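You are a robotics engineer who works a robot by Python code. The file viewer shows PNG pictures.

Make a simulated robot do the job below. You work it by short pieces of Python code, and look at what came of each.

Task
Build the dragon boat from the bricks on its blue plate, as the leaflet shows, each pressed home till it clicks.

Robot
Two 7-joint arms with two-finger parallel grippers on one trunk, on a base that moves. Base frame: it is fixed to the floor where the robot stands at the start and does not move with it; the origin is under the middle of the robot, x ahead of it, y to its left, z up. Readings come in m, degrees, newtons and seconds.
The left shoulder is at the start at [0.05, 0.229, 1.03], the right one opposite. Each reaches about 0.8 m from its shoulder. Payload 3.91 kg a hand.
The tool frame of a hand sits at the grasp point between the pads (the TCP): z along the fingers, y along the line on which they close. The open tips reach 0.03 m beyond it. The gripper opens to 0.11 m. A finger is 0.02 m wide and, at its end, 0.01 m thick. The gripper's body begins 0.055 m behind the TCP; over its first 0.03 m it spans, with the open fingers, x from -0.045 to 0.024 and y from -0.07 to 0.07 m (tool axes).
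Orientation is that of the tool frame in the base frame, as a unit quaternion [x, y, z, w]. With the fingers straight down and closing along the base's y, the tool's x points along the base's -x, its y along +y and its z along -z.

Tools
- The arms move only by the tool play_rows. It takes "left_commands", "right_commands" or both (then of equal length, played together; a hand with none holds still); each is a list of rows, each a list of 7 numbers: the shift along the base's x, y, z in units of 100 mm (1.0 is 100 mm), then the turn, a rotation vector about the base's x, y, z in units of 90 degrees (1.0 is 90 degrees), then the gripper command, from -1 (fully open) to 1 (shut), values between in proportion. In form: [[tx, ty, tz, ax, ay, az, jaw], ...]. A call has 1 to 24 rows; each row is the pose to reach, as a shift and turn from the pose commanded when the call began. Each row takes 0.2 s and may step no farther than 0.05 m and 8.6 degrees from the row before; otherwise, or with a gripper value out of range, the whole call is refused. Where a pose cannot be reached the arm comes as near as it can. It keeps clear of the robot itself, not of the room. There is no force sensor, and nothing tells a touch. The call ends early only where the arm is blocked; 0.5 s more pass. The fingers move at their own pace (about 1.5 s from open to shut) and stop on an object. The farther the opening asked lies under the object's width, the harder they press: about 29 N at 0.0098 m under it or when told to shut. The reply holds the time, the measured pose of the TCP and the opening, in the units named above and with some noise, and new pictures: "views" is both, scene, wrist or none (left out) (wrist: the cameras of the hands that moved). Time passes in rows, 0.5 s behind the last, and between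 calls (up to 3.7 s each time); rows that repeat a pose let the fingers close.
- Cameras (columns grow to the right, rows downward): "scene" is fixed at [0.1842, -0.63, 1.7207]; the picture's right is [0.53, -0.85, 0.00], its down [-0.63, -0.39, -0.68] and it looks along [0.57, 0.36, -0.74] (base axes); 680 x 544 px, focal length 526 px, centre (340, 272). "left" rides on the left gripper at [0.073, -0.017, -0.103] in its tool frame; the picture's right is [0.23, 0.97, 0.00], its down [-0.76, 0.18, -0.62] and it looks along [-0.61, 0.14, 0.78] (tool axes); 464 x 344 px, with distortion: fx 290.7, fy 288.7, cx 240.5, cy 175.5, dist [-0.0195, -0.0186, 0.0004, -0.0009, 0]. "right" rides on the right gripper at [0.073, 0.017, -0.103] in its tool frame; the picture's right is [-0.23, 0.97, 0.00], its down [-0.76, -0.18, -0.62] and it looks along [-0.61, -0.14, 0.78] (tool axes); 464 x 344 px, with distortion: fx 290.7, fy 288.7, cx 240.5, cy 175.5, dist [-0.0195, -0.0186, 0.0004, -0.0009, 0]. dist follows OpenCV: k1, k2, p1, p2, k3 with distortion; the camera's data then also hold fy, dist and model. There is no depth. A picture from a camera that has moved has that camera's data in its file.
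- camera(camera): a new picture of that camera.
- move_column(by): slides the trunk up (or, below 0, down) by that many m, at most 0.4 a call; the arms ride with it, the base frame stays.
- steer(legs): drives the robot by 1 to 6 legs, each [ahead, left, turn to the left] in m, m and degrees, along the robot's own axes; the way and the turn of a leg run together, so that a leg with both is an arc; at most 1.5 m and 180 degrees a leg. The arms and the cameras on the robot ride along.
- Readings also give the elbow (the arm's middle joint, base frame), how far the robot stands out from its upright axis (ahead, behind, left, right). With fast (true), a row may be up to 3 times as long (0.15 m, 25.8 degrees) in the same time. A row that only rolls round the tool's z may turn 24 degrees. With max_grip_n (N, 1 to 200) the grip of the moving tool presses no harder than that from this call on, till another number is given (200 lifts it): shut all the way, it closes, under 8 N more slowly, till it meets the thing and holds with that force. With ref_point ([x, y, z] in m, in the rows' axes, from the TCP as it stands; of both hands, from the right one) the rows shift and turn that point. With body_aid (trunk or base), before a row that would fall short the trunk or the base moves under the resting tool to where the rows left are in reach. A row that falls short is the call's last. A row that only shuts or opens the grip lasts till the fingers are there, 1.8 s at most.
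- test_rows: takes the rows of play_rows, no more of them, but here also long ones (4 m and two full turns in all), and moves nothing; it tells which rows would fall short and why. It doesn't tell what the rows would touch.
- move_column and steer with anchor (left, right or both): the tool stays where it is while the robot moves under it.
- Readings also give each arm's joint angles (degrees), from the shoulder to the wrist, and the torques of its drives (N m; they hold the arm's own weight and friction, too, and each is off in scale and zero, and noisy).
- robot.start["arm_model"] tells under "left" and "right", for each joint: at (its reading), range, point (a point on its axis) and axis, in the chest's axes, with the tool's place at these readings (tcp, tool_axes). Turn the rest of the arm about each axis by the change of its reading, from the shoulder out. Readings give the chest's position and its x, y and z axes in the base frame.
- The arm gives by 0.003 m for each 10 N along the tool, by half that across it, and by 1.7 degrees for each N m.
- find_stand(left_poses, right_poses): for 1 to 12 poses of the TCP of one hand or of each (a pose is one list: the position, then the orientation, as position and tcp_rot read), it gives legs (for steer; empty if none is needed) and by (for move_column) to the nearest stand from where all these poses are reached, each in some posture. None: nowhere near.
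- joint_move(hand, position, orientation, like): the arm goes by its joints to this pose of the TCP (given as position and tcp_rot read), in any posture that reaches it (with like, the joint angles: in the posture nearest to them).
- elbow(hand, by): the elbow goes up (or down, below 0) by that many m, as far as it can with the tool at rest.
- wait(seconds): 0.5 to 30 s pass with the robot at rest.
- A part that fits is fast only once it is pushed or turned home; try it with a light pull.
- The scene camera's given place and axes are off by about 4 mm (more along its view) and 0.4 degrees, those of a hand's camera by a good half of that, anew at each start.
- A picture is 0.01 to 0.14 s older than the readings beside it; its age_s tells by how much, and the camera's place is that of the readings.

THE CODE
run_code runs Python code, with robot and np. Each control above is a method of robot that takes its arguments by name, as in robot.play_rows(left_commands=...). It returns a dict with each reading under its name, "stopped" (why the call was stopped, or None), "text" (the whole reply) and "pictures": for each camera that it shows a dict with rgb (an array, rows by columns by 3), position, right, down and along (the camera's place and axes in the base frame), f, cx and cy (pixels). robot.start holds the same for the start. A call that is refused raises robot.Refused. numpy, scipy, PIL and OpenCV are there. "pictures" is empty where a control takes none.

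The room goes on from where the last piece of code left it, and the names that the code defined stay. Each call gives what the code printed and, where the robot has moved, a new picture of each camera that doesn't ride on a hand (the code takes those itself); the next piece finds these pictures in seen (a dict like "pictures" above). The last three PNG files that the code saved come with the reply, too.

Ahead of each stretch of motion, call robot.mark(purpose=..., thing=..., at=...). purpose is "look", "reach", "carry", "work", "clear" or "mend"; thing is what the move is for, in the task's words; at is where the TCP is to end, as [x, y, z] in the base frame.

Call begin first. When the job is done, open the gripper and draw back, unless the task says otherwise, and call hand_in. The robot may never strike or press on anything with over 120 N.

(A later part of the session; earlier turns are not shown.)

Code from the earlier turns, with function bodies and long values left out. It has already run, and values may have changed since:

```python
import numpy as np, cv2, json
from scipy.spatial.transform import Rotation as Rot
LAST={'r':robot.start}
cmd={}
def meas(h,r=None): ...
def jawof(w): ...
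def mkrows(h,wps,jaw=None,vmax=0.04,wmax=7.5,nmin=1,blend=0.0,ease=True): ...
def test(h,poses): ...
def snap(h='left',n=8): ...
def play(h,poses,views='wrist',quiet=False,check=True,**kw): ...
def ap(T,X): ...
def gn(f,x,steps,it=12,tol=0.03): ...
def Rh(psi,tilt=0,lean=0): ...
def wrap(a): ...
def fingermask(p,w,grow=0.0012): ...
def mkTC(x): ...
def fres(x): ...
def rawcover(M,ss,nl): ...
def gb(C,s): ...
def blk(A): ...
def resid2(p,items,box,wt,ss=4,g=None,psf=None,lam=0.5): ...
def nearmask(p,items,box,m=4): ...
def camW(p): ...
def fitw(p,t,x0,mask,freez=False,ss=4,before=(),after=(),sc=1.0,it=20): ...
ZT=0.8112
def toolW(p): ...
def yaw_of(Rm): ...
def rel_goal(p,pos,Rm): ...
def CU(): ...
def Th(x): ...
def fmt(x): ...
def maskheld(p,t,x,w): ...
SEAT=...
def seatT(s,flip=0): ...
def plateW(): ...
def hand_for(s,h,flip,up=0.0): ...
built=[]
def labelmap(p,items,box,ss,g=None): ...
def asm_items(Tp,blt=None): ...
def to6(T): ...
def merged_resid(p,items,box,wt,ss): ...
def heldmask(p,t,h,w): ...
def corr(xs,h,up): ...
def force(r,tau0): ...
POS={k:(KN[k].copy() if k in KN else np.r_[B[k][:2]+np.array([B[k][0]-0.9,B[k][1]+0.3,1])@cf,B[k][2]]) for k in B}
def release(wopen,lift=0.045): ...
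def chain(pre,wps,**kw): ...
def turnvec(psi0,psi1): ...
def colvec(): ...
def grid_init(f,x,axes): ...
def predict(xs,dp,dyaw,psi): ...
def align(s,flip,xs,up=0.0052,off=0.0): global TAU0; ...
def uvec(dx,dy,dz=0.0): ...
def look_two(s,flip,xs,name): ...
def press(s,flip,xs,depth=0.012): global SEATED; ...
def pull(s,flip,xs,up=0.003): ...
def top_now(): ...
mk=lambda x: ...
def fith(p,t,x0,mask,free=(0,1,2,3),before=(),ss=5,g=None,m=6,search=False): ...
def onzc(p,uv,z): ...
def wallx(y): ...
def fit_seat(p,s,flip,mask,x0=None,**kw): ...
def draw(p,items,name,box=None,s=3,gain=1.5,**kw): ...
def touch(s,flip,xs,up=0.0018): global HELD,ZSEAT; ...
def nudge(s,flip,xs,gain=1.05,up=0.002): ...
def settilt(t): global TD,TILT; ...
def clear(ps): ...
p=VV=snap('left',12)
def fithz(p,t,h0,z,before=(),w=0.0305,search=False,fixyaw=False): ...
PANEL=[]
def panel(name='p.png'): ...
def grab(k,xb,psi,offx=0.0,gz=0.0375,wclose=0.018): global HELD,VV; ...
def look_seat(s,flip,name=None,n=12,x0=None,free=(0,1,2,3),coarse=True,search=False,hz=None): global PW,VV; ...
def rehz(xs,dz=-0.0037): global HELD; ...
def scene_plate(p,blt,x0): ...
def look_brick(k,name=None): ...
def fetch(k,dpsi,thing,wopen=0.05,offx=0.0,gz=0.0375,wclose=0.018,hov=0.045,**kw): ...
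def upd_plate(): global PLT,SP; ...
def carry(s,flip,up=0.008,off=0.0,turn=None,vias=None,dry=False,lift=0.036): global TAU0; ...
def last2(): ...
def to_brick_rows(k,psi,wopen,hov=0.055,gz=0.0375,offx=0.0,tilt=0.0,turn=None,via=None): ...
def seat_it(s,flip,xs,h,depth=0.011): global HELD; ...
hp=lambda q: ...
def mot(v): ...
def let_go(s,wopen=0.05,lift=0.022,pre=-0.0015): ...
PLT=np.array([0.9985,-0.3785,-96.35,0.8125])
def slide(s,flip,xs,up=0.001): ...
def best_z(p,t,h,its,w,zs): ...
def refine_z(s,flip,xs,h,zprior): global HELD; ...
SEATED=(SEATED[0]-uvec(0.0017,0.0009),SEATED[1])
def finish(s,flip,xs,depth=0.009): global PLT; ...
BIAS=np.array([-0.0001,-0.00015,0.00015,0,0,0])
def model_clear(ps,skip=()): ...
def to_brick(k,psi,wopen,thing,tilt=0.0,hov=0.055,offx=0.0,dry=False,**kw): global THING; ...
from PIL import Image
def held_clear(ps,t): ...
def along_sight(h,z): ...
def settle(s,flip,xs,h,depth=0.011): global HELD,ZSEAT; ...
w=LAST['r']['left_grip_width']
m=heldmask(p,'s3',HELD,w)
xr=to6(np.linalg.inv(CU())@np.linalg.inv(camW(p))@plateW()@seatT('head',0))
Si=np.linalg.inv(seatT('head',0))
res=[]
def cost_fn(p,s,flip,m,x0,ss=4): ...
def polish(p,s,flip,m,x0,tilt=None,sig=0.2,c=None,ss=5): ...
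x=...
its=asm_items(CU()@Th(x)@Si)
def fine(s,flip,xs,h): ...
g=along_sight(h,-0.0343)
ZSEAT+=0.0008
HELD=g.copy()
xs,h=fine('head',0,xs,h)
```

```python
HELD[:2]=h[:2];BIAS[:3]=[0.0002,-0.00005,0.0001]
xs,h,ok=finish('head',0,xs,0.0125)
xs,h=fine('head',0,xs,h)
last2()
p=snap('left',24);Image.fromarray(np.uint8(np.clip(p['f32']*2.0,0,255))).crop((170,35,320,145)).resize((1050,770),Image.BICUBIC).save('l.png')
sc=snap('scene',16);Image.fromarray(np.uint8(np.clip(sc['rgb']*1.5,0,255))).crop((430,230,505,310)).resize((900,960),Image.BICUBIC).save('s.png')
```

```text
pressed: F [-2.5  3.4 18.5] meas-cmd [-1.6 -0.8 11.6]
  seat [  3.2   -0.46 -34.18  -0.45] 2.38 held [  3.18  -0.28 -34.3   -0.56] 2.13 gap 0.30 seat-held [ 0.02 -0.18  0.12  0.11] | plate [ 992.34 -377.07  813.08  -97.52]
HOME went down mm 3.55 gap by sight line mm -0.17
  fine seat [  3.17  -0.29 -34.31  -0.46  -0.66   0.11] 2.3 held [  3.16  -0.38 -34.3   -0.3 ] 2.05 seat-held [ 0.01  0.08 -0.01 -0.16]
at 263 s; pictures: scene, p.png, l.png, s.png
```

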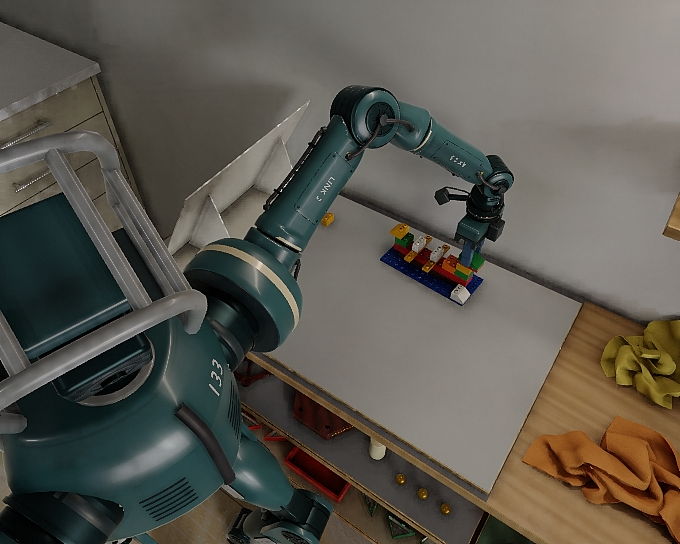

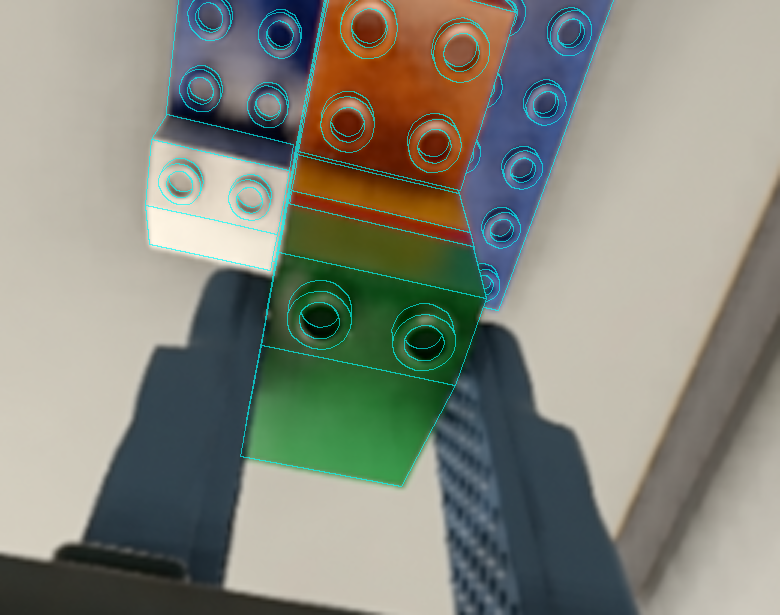

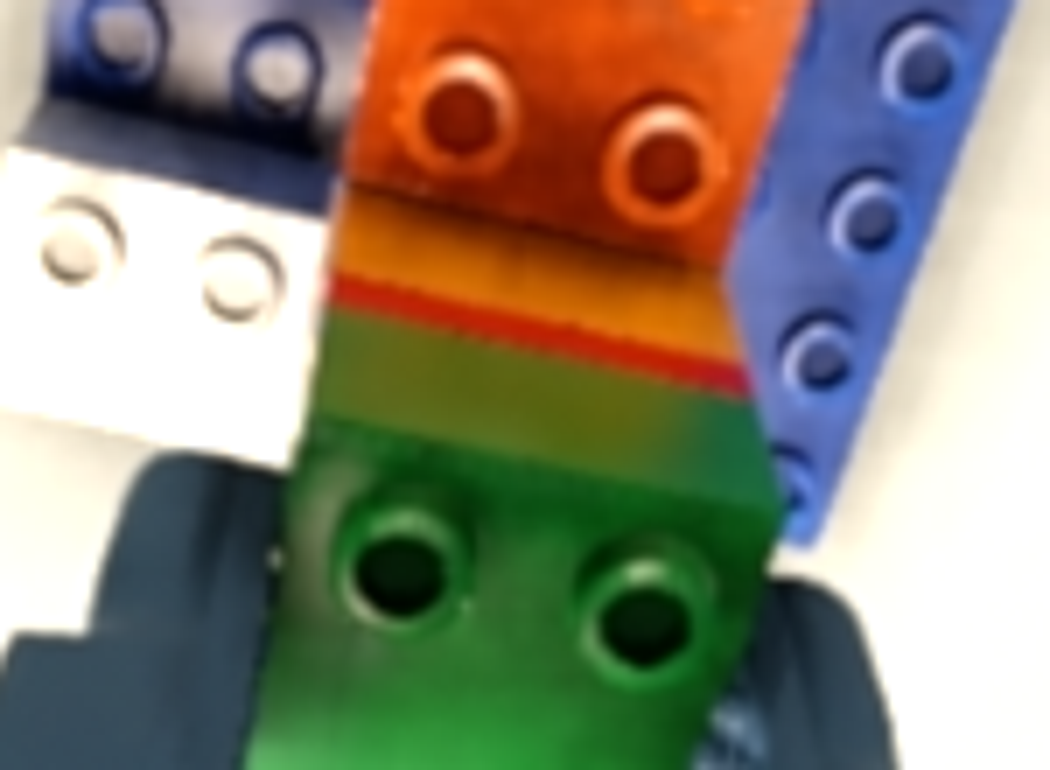

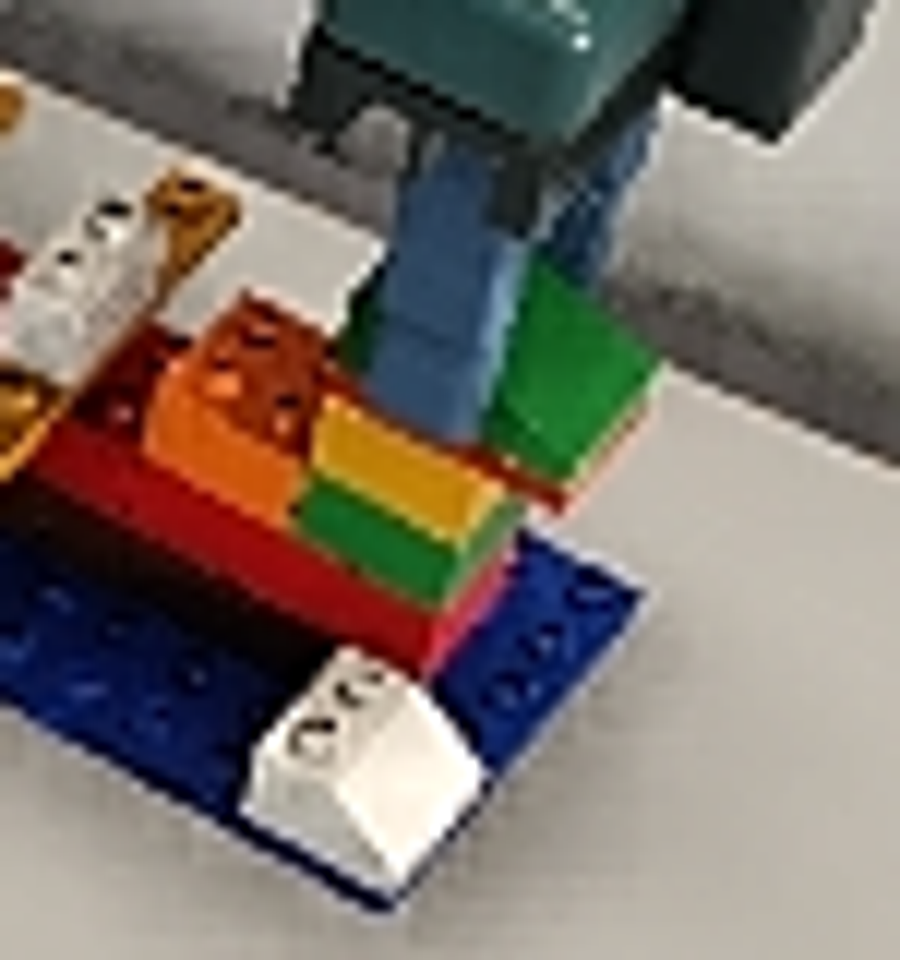

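```python
let_go('head',0.05,lift=0.024)
PLT[:3]=[0.9958,-0.3805,-96.9]
POS['y12']=np.array([1.007,-0.0852,91.1])
for via in ([0.95,-0.33],[0.94,-0.30]):
    to_brick('y12',91.1,0.048,'yellow 1x2 brick',hov=0.045,gz=0.036,turn=-172,via=via,dry=True)
def rows_y12():
    c0=cmd['left'][0];p0=yaw_of(cmd['left'][1]);d=wrap(91.1-p0);d-=360*(d>0)
    ph=np.r_[POS['y12'][:2],ZT+0.036+0.045];zs=top_now()+0.043
    wps=[(np.r_[c0[:2],zs],cmd['left'][1]),(np.r_[0.955,-0.37,zs],Rh(p0+0.25*d)),(np.r_[0.95,-0.27,zs-0.008],Rh(p0+0.52*d)),(np.r_[0.97,-0.17,zs-0.035],Rh(p0+0.8*d)),(ph,Rh(p0+d))]
    return mkrows('left',wps,blend=1.0,jaw=jawof(0.048)),ph
ps,ph=rows_y12();print(len(ps),clear(ps),model_clear(ps[1:]),test('left',ps+chain(ps,[(ph-[0,0,0.045],ps[-1][1])])))
for q in ps: print(np.round(q[0],3),round(yaw_of(q[1])))
```

```text
22 wall 0.039 leaflet 0.066 table 0.0060 model 0.0125
every row is in reach
22 wall 0.044 leaflet 0.066 table 0.0060 model 0.0125
every row is in reach
22 wall 0.058 leaflet 0.067 table 0.0510 model 0.0125 every row is in reach
[ 0.983 -0.456  0.966] -100
[ 0.978 -0.439  0.967] -108
[ 0.972 -0.421  0.967] -117
[ 0.966 -0.403  0.967] -125
[ 0.96  -0.385  0.967] -133
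[ 0.956 -0.368  0.966] -141
[ 0.954 -0.35   0.965] -150
[ 0.953 -0.332  0.964] -158
[ 0.952 -0.314  0.962] -166
[ 0.951 -0.297  0.961] -174
[ 0.951 -0.279  0.959] 178
[ 0.952 -0.261  0.956] 169
[ 0.955 -0.244  0.952] 161
[ 0.959 -0.227  0.947] 153
[ 0.962 -0.21   0.943] 145
[ 0.965 -0.193  0.938] 136
[ 0.97  -0.175  0.933] 128
[ 0.976 -0.156  0.925] 120
[ 0.985 -0.136  0.916] 112
[ 0.994 -0.116  0.906] 103
[ 1.003 -0.095  0.897] 95
[ 1.007 -0.085  0.892] 91
at 264 s; pictures: scene
```

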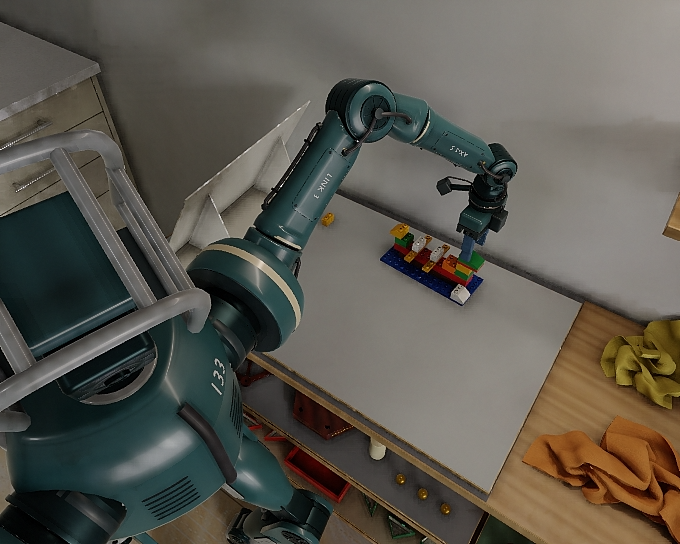

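```python
THING='yellow 1x2 brick';robot.mark(purpose='reach',thing=THING,at=(ph-[0,0,0.045]).tolist())
play('left',ps);xb=look_brick('y12')
h=grab('y12',xb,xb[2],0.0,0.036)
ps=carry('horn',180,dry=True,lift=0.05,vias=[([1.0,-0.20,0.935],0.3),([0.992,-0.32,0.975],0.6)])
print(model_clear(ps),np.array(held_clear(ps,'12')))
panel()
```

```text
t 268.9 stopped None | [1.007, -0.0839, 0.892] [0.715, -0.699, 0.002, 0.0] w 0.0476 q [67.1, 141.8, -105.6, 81.7, -65.7, 64.4, -71.1] elb [0.7368, -0.0178, 1.2035] base [0.3169, -0.2192, -86.0] chest [0.3172, -0.216, 1.1184]
   meas-cmd mm [ 0.   1.3 -0.2] deg [-0.16 -0.16  0.2 ]
y12 [1010.31  -85.76  811.2    86.59] 1.49 was [ 1.007  -0.0852 91.1   ] cam-cmd [ 0.9  0.7 -1.2]
wall 0.068 leaflet 0.068 table 0.0065
w 0.0307 held [  0.34   0.19 -36.     0.02] 1.61 gap 0.37 world z 809.9
14 wall 0.067 leaflet 0.069 table 0.0208
every row is in reach
model 0.0095 [176.1 171.3 146.8 110.6  74.4  39.   19.6  22.5  33.7  52.1  36.9  22.5  11.1   3.5]
at 271 s; pictures: scene, p.png
```

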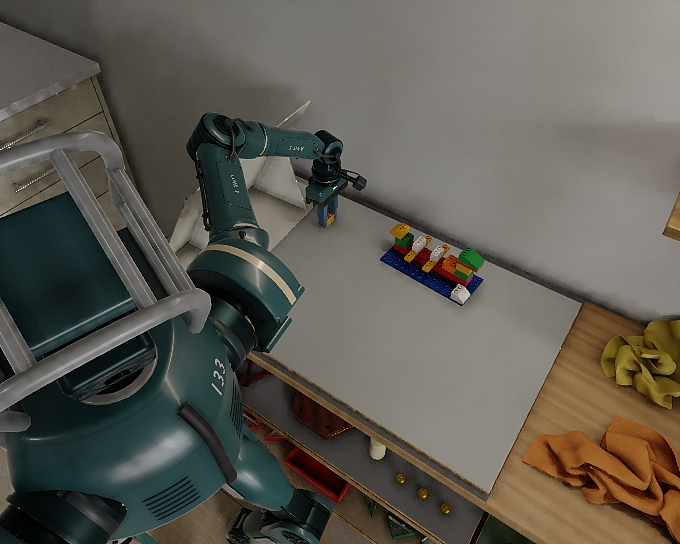

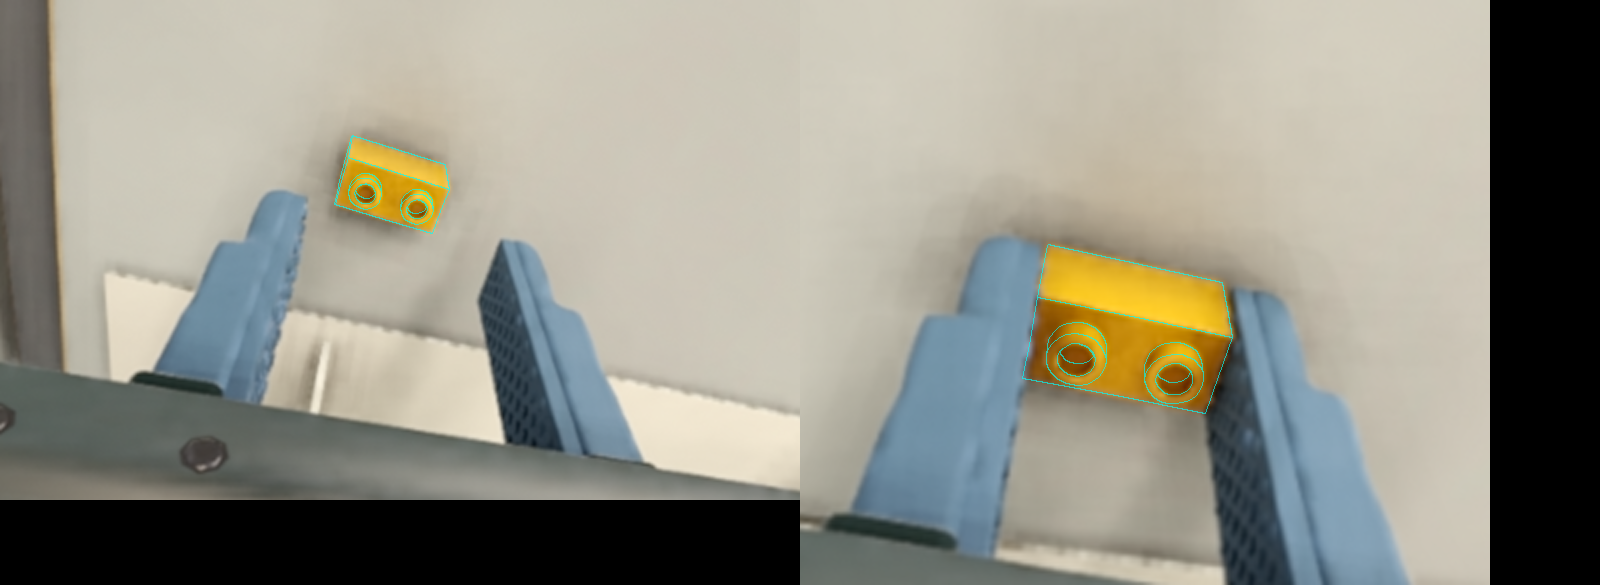

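```python
HELD=along_sight(HELD,-0.0354);BIAS[:3]=[0,0,0.0001]
xs,h=carry('horn',180,lift=0.05,vias=[([1.0,-0.20,0.94],0.3),([0.992,-0.32,0.978],0.6)])
xs,h=fine('horn',180,xs,h)
last2()
```

```text
14 wall 0.067 leaflet 0.069 table 0.0208
t 273.9 stopped None | [0.9861, -0.4524, 0.9623] [-0.664, 0.748, -0.001, -0.002] w 0.0307 q [37.8, 107.4, -49.1, 82.7, -74.8, 81.9, -31.4] elb [0.8447, -0.1907, 1.1865] base [0.3169, -0.2192, -86.0] chest [0.3159, -0.2161, 1.1199]
   meas-cmd mm [-1.2 -0.4 -1. ] deg [-0.24  0.1   0.11]
  seat [  1.2    0.16 -41.37  -0.54] 2.4 held [  0.     0.15 -35.4   -0.15] 2.04 gap 0.29 seat-held [ 1.19  0.01 -5.97 -0.39] | plate [ 996.87 -379.19  813.    -97.35]
  fine seat [  0.8    0.34 -41.71  -0.53  -0.35  -0.49] 2.25 held [ -0.     0.12 -35.4   -0.14] 2.02 seat-held [ 0.81  0.22 -6.31 -0.39]
at 274 s; pictures: scene, p.png
```

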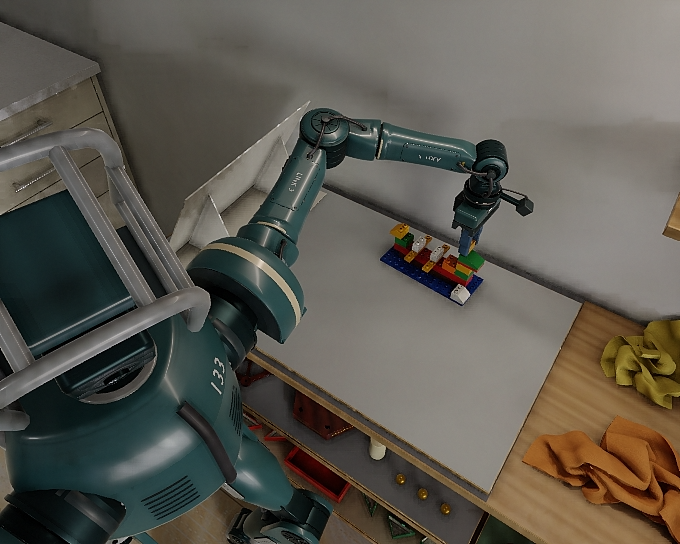

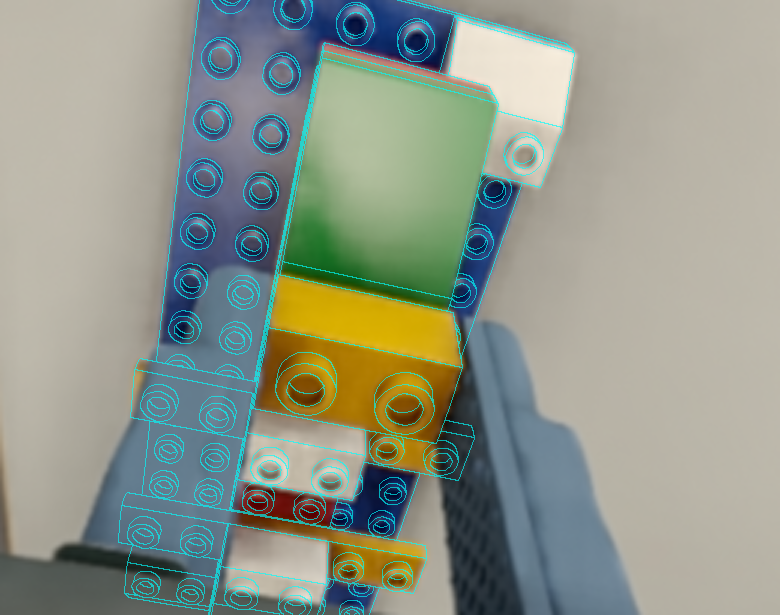

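```python
HELD=np.array([0.0,0.00013,-0.0354,-0.15,0,0])
xs,h=touch('horn',180,xs)
xs,h=fine('horn',180,xs,h)
print('lag',Rot.from_euler('z',-yaw_of(cmd['left'][1]),degrees=True).apply(meas('left')[0]-cmd['left'][0])*1e3)
last2()
```

```text
touch: F [ 1.  -1.8  3.2]
  seat [  0.48   0.84 -38.89   0.03] 2.29 held [  0.01   0.19 -35.4   -0.03] 2.16 gap 0.31 seat-held [ 0.47  0.65 -3.49  0.06] | plate [ 996.45 -380.38  812.98  -97.3 ]
  fine seat [  0.37   0.94 -38.47  -0.02  -0.46  -0.45] 2.23 held [ -0.01   0.17 -35.4   -0.05] 2.07 seat-held [ 0.38  0.77 -3.07  0.03]
lag [-0.7038  0.5712  0.7131]
at 275 s; pictures: scene, p.png
```

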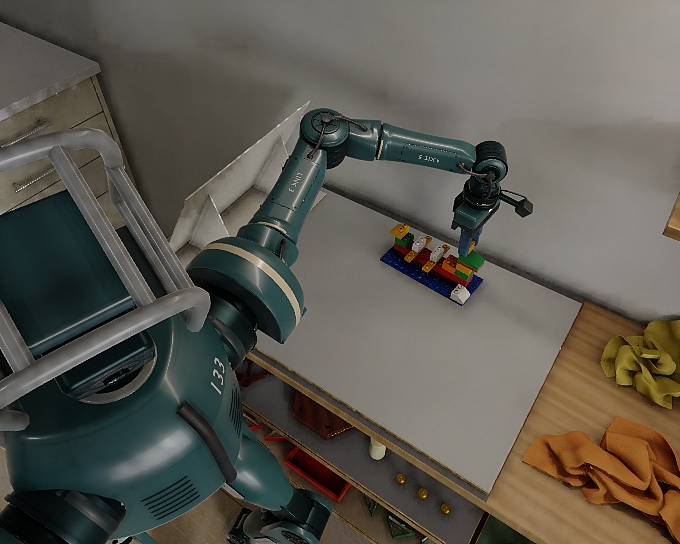

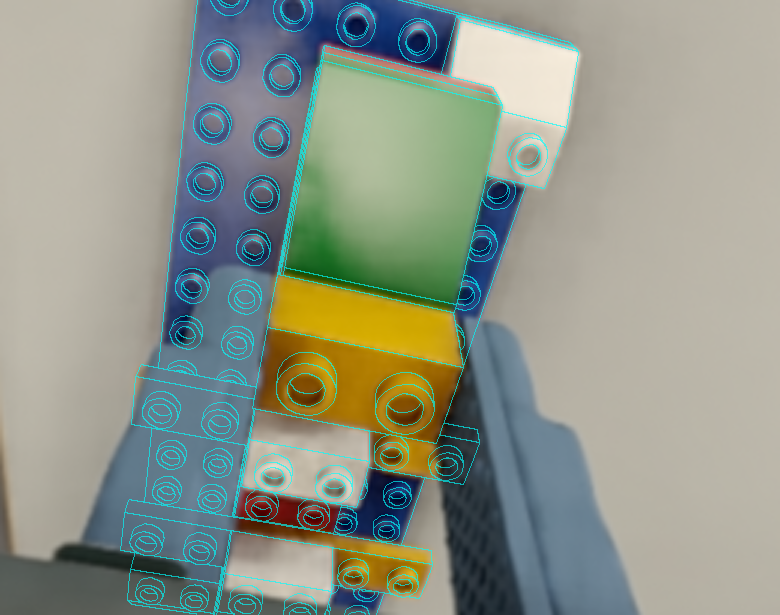

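```python
g=along_sight(h,-0.0348);ZSEAT-=0.0006;HELD=g.copy();print(fmt(HELD),fmt(xs-HELD))
xs,h=nudge('horn',180,xs,gain=1.0,up=0.0015)
xs,h=fine('horn',180,xs,h)
print('lag',Rot.from_euler('z',-yaw_of(cmd['left'][1]),degrees=True).apply(meas('left')[0]-cmd['left'][0])*1e3)
last2()
```

```text
[ -0.34   0.1  -34.8   -0.05   0.     0.  ] [ 0.71  0.84 -3.67  0.03 -0.46 -0.45]
nudge [0.71 0.84] F [ 3.  -2.6  2.8]
  seat [ -0.17   0.07 -37.92   0.04] 2.32 held [ -0.33   0.1  -34.8   -0.14] 2.08 gap 0.33 seat-held [ 0.17 -0.03 -3.12  0.18] | plate [ 996.18 -380.62  812.46  -97.24]
  fine seat [ -0.27   0.01 -37.69   0.01  -0.4   -0.48] 2.29 held [ -0.36   0.05 -34.8   -0.05] 2.03 seat-held [ 0.09 -0.04 -2.89  0.06]
lag [-0.7262  0.6259  1.1131]
at 276 s; pictures: scene, p.png
```

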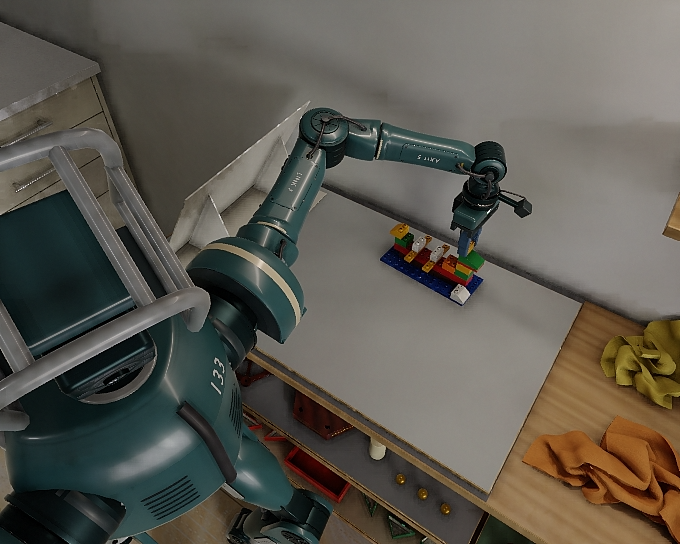

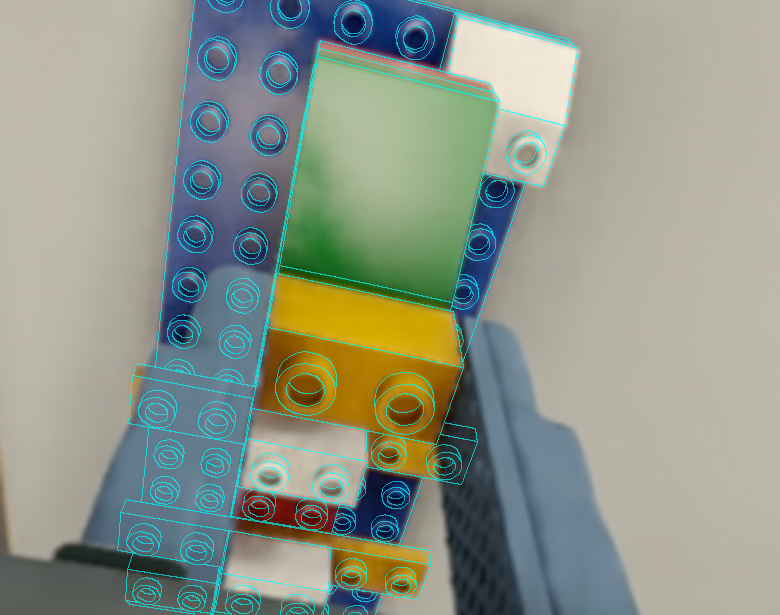

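```python
HELD[:2]=h[:2]
xs,h,ok=finish('horn',180,xs,0.009)
xs,h=fine('horn',180,xs,h)
last2()
p=snap('left',24);Image.fromarray(np.uint8(np.clip(p['f32']*1.4,0,255))).crop((170,55,320,165)).resize((1050,770),Image.BICUBIC).save('l.png')
```

```text
pressed: F [ 0.9 -5.7 17. ] meas-cmd [0.1 0.3 8.6]
  seat [ -0.32  -0.13 -34.13   0.04] 2.25 held [ -0.37   0.1  -34.8   -0.01] 1.93 gap 0.38 seat-held [ 0.05 -0.23  0.67  0.05] | plate [ 995.65 -380.22  813.94  -97.17]
HOME went down mm 3.56 gap by sight line mm -0.76
  fine seat [ -0.4   -0.12 -34.09   0.04  -0.38  -0.6 ] 2.21 held [ -0.38  -0.   -34.8    0.03] 1.94 seat-held [-0.03 -0.12  0.71  0.  ]
at 277 s; pictures: scene, p.png, l.png
```

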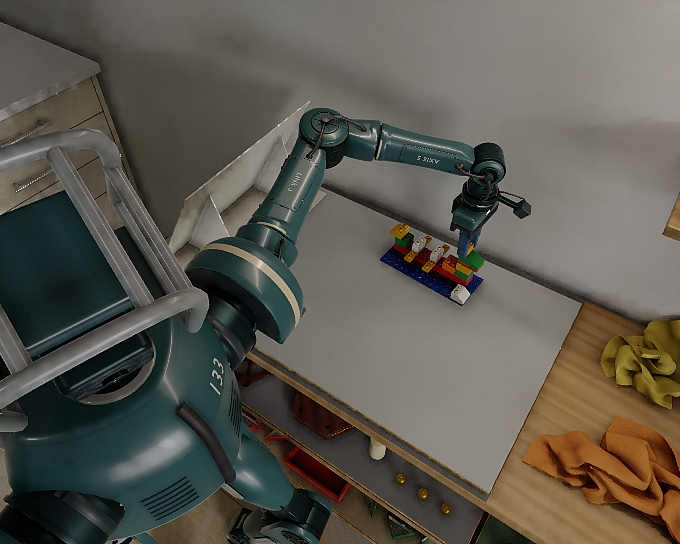

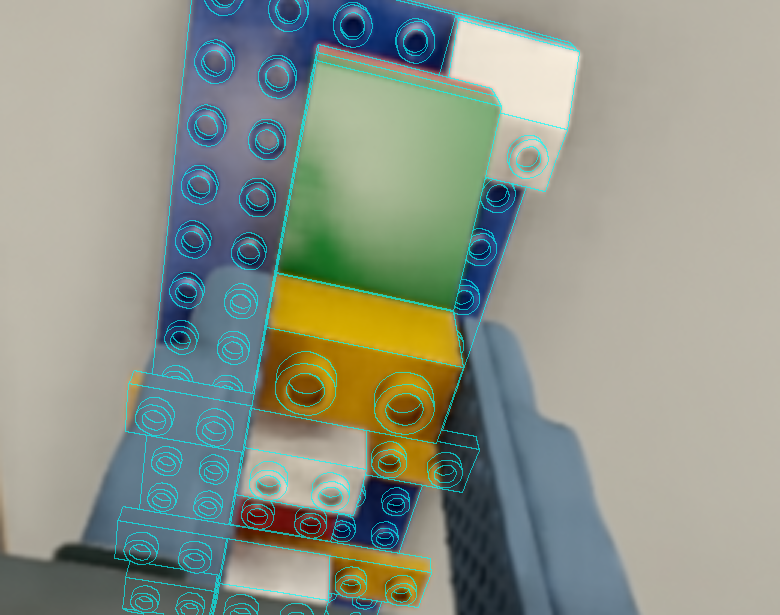

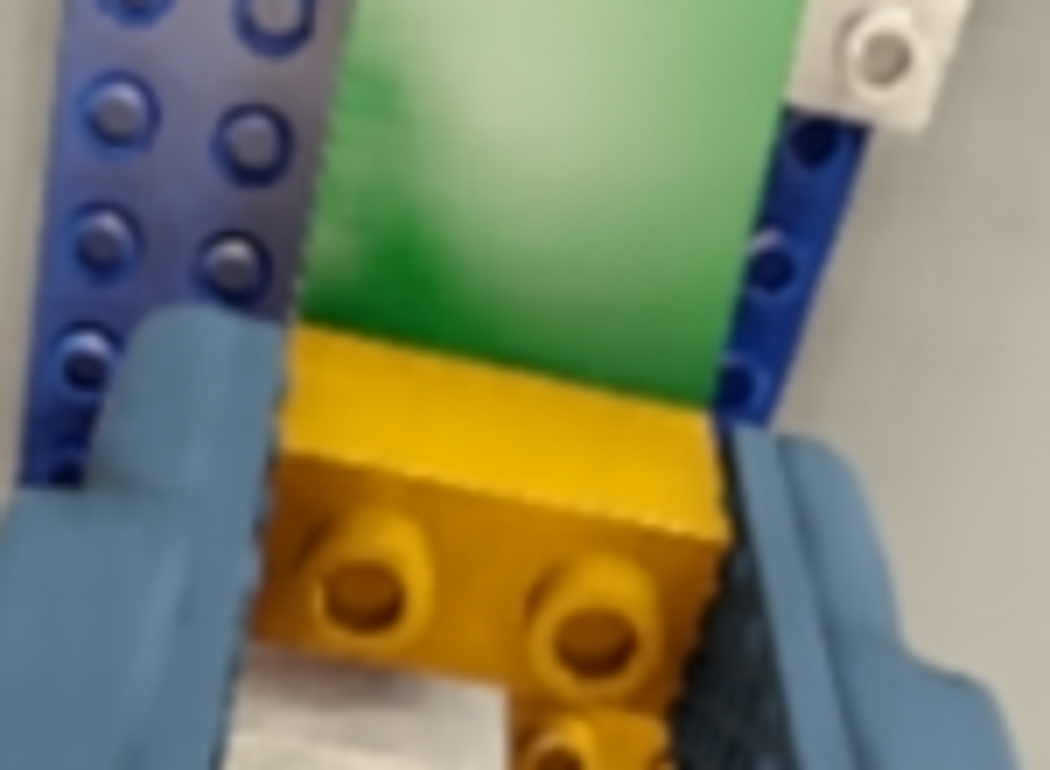

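```python
gp,gy=SEATED;R0=cmd['left'][1];j=cmd['left'][2]
pre=[(gp+[0,0,-0.0015],R0,j),(gp+[0,0,-0.0015],R0,jawof(0.052))]
def back(end,psi,tilt):
    d=wrap(psi-gy)
    return pre+chain(pre,[(gp+[0,0,0.038],R0,None,0.025),(np.r_[gp[0]-0.05,gp[1]+0.02,gp[2]+0.04],Rh(gy+0.3*d,0.3*tilt)),(np.array(end),Rh(psi,tilt))],blend=0.6,jaw=-1.0)
built.append('horn')
ims=[]
for end,psi,tilt in [((0.86,-0.37,0.97),5,-35),((0.87,-0.37,0.95),10,-42),((0.88,-0.36,0.98),15,-30)]:
    ps=back(end,psi,tilt);print(end,len(ps),clear(ps),[model_clear([q])[6:] for q in ps[2:9]],test('left',ps)[:300])
    q=dict(VV);Rr=ps[-1][1]@R0.T
    for k in ('right','down','along'): q[k]=Rr@np.array(VV[k])
    q['position']=ps[-1][0]+Rr@(np.array(VV['position'])-VV['tcp']);q['f32']=np.full_like(VV['f32'],60);q['f32'][fingermask(VV,0.11,0.0)>0]=120;q['rgb']=q['f32'].astype(np.uint8)
    ims.append(np.array(draw(q,asm_items(np.linalg.inv(camW(q))@plateW()),None,(0,0,464,230),2,1.0)))
built.remove('horn')
Image.fromarray(np.vstack(ims)).save('a.png')
```

```text
(0.86, -0.37, 0.97) 15 wall 0.054 leaflet 0.338 table 0.1136 ['0.0386', '0.0396', '0.0312', '0.0220', '0.0213', '0.0195', '0.0185'] every row is in reach
(0.87, -0.37, 0.95) 15 wall 0.054 leaflet 0.346 table 0.1091 ['0.0386', '0.0396', '0.0316', '0.0220', '0.0208', '0.0174', '0.0127'] every row is in reach
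(0.88, -0.36, 0.98) 14 wall 0.054 leaflet 0.331 table 0.1136 ['0.0386', '0.0394', '0.0307', '0.0216', '0.0209', '0.0197', '0.0185'] every row is in reach
at 277 s; pictures: scene, a.png
```

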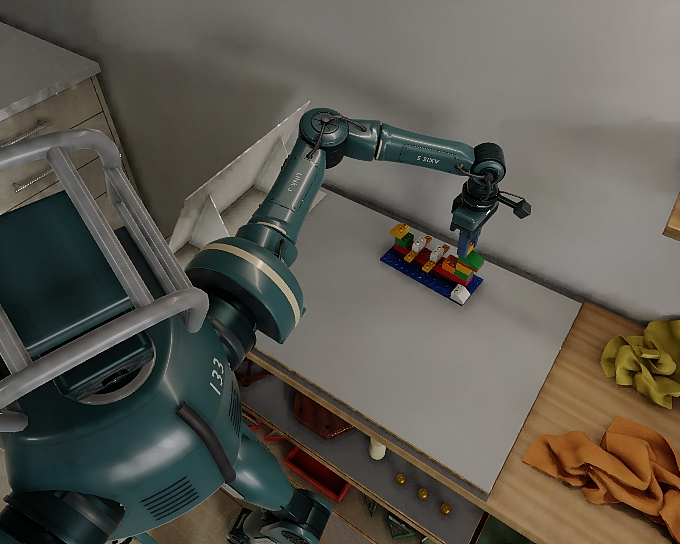

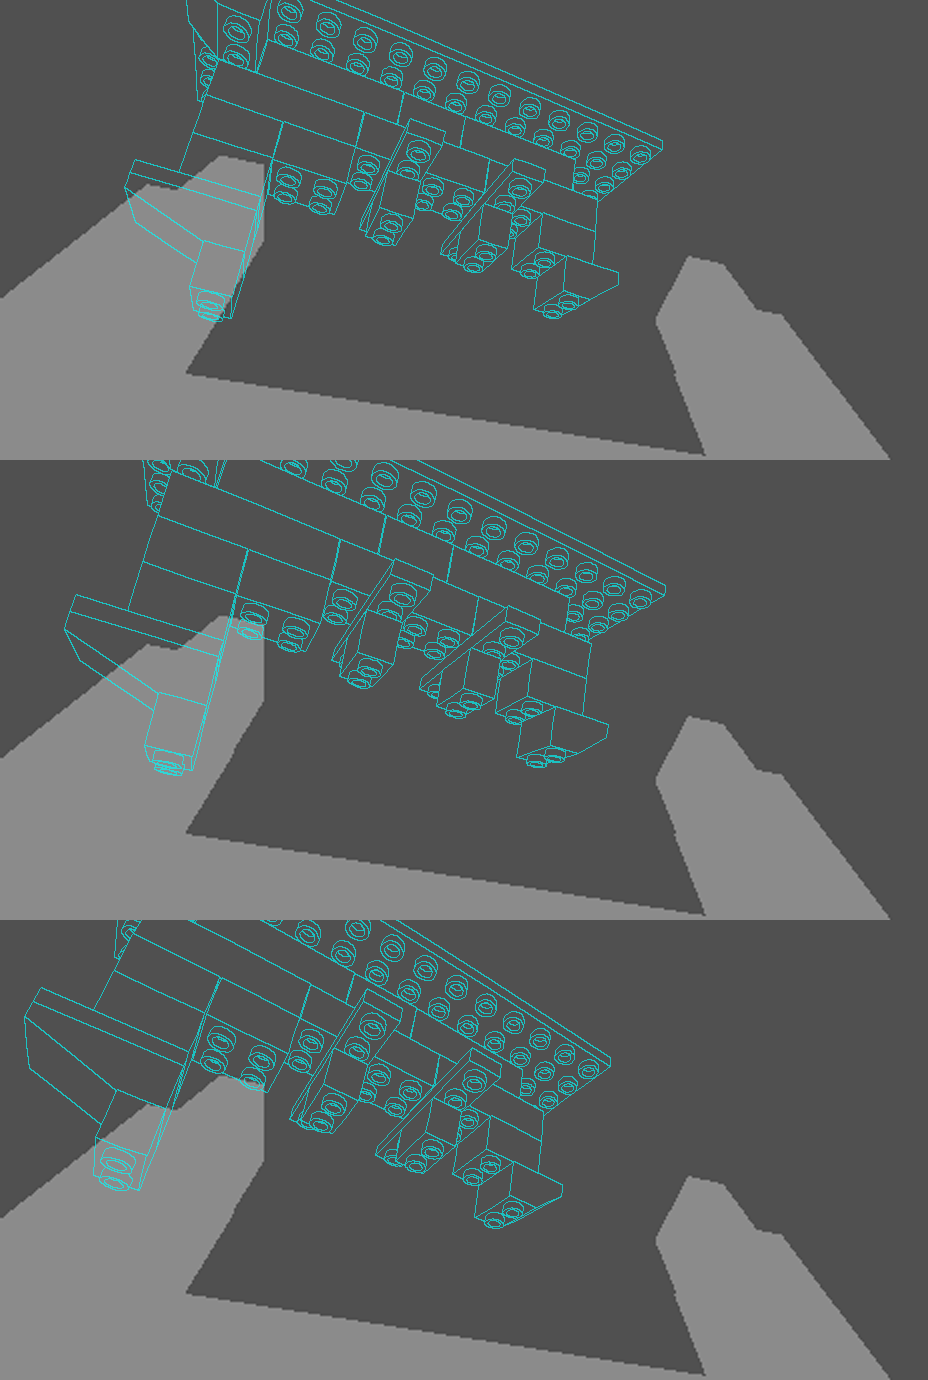

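```python
def back(end,psi,tilt):
    d=wrap(psi-gy)
    return pre+chain(pre,[(gp+[0,0,0.044],R0,None,0.028),(np.r_[gp[0]-0.07,gp[1]+0.02,gp[2]+0.046],Rh(gy+0.38*d,0.38*tilt)),(np.array(end),Rh(psi,tilt))],blend=0.6,jaw=-1.0)
built.append('horn');ims=[]
for end,psi,tilt in [((0.86,-0.385,0.945),-4,-35),((0.855,-0.405,0.94),3,-36),((0.85,-0.39,0.93),-2,-40)]:
    ps=back(end,psi,tilt);print(end,len(ps),clear(ps),model_clear(ps[3:]),test('left',ps)[:300])
    q=dict(VV);Rr=ps[-1][1]@R0.T
    for k in ('right','down','along'): q[k]=Rr@np.array(VV[k])
    q['position']=ps[-1][0]+Rr@(np.array(VV['position'])-VV['tcp']);q['f32']=np.full_like(VV['f32'],60);q['f32'][fingermask(VV,0.11,0.0)>0]=120;q['rgb']=q['f32'].astype(np.uint8)
    ims.append(np.array(draw(q,asm_items(np.linalg.inv(camW(q))@plateW()),None,(0,0,464,230),2,1.0)))
built.remove('horn')
Image.fromarray(np.vstack(ims)).save('a.png')
```

```text
(0.86, -0.385, 0.945) 16 wall 0.054 leaflet 0.355 table 0.1029 model 0.0251 every row is in reach
(0.855, -0.405, 0.94) 15 wall 0.054 leaflet 0.378 table 0.0981 model 0.0241 every row is in reach
(0.85, -0.39, 0.93) 16 wall 0.054 leaflet 0.364 table 0.0887 model 0.0234 every row is in reach
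at 277 s; pictures: scene, a.png
```

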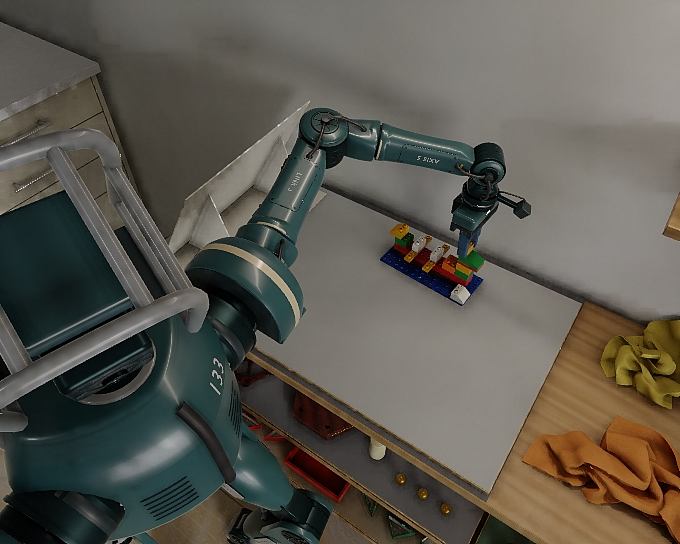

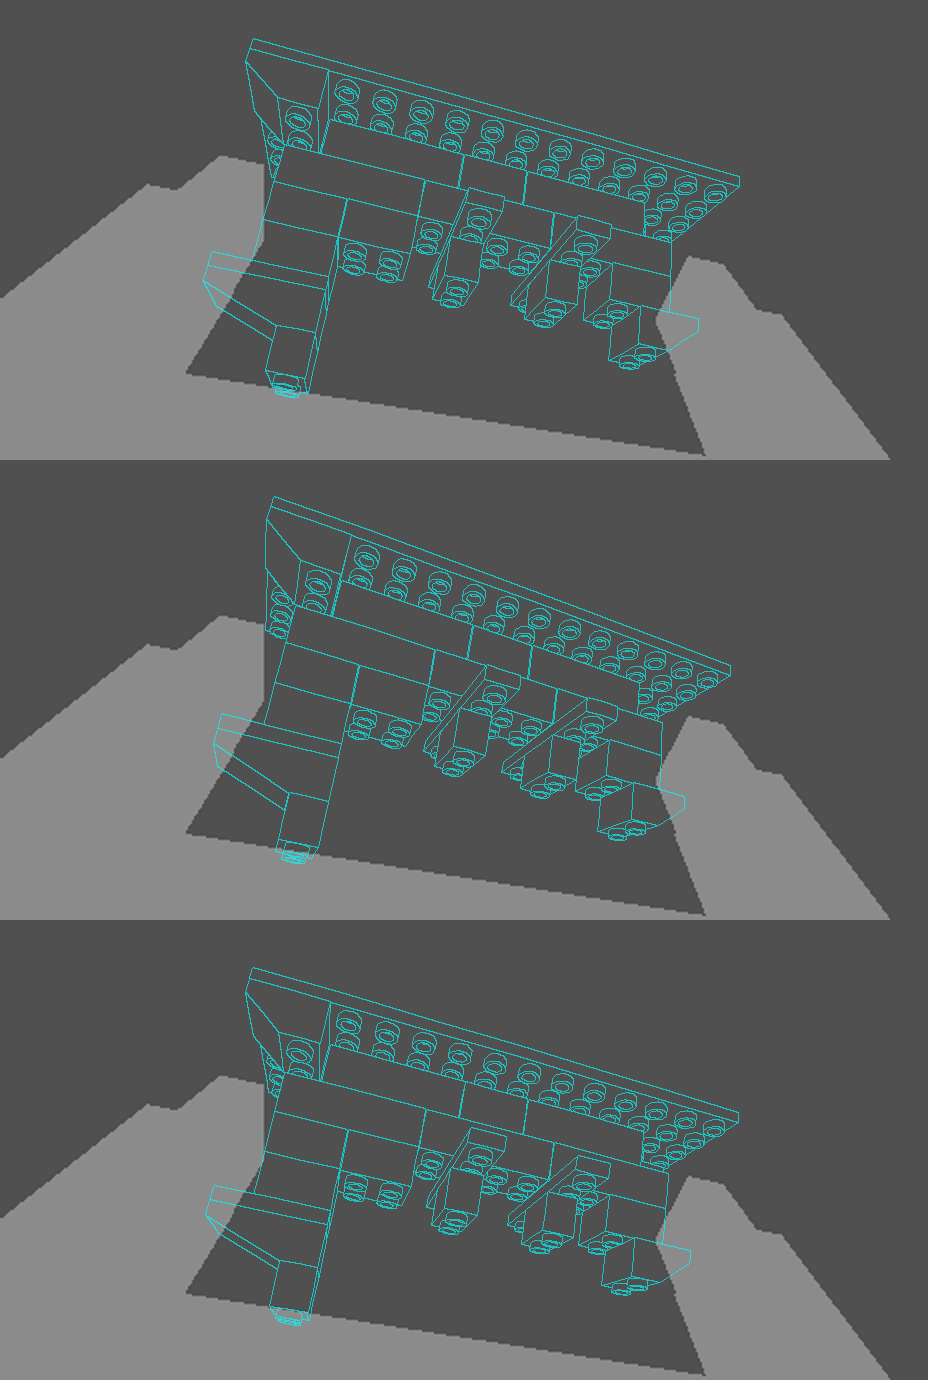

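```python
end=(0.845,-0.39,0.942);ps=back(end,-1.5,-38)
built.append('horn')
print(clear(ps),model_clear(ps[4:]),model_clear([(a,b,jawof(0.06)) for a,b,c in ps[4:]]))
robot.mark(purpose='clear',thing=THING,at=list(end))
r=play('left',ps)
PF=snap('left',32)
Image.fromarray(np.uint8(np.clip(PF['f32']*1.5,0,255))).crop((85,5,395,215)).rotate(180).resize((1550,1050),Image.LANCZOS).save('l.png')
sc=snap('scene',24);Image.fromarray(np.uint8(np.clip(sc['f32']*1.5,0,255))).crop((365,205,505,315)).resize((1260,990),Image.BICUBIC).save('s.png')
```

```text
wall 0.054 leaflet 0.361 table 0.1004 model 0.0258 model 0.0269
t 280.8 stopped None | [0.8451, -0.3914, 0.942] [0.015, 0.945, -0.005, 0.326] w 0.1098 q [33.3, 124.3, -58.3, 143.6, -123.7, 75.4, -53.1] elb [0.808, -0.1531, 1.258] base [0.3169, -0.2192, -86.0] chest [0.3171, -0.2146, 1.1176]
   meas-cmd mm [ 0.1 -1.4  0. ] deg [ 0.02 -0.07 -0.31]
at 281 s; pictures: scene, l.png, s.png
```

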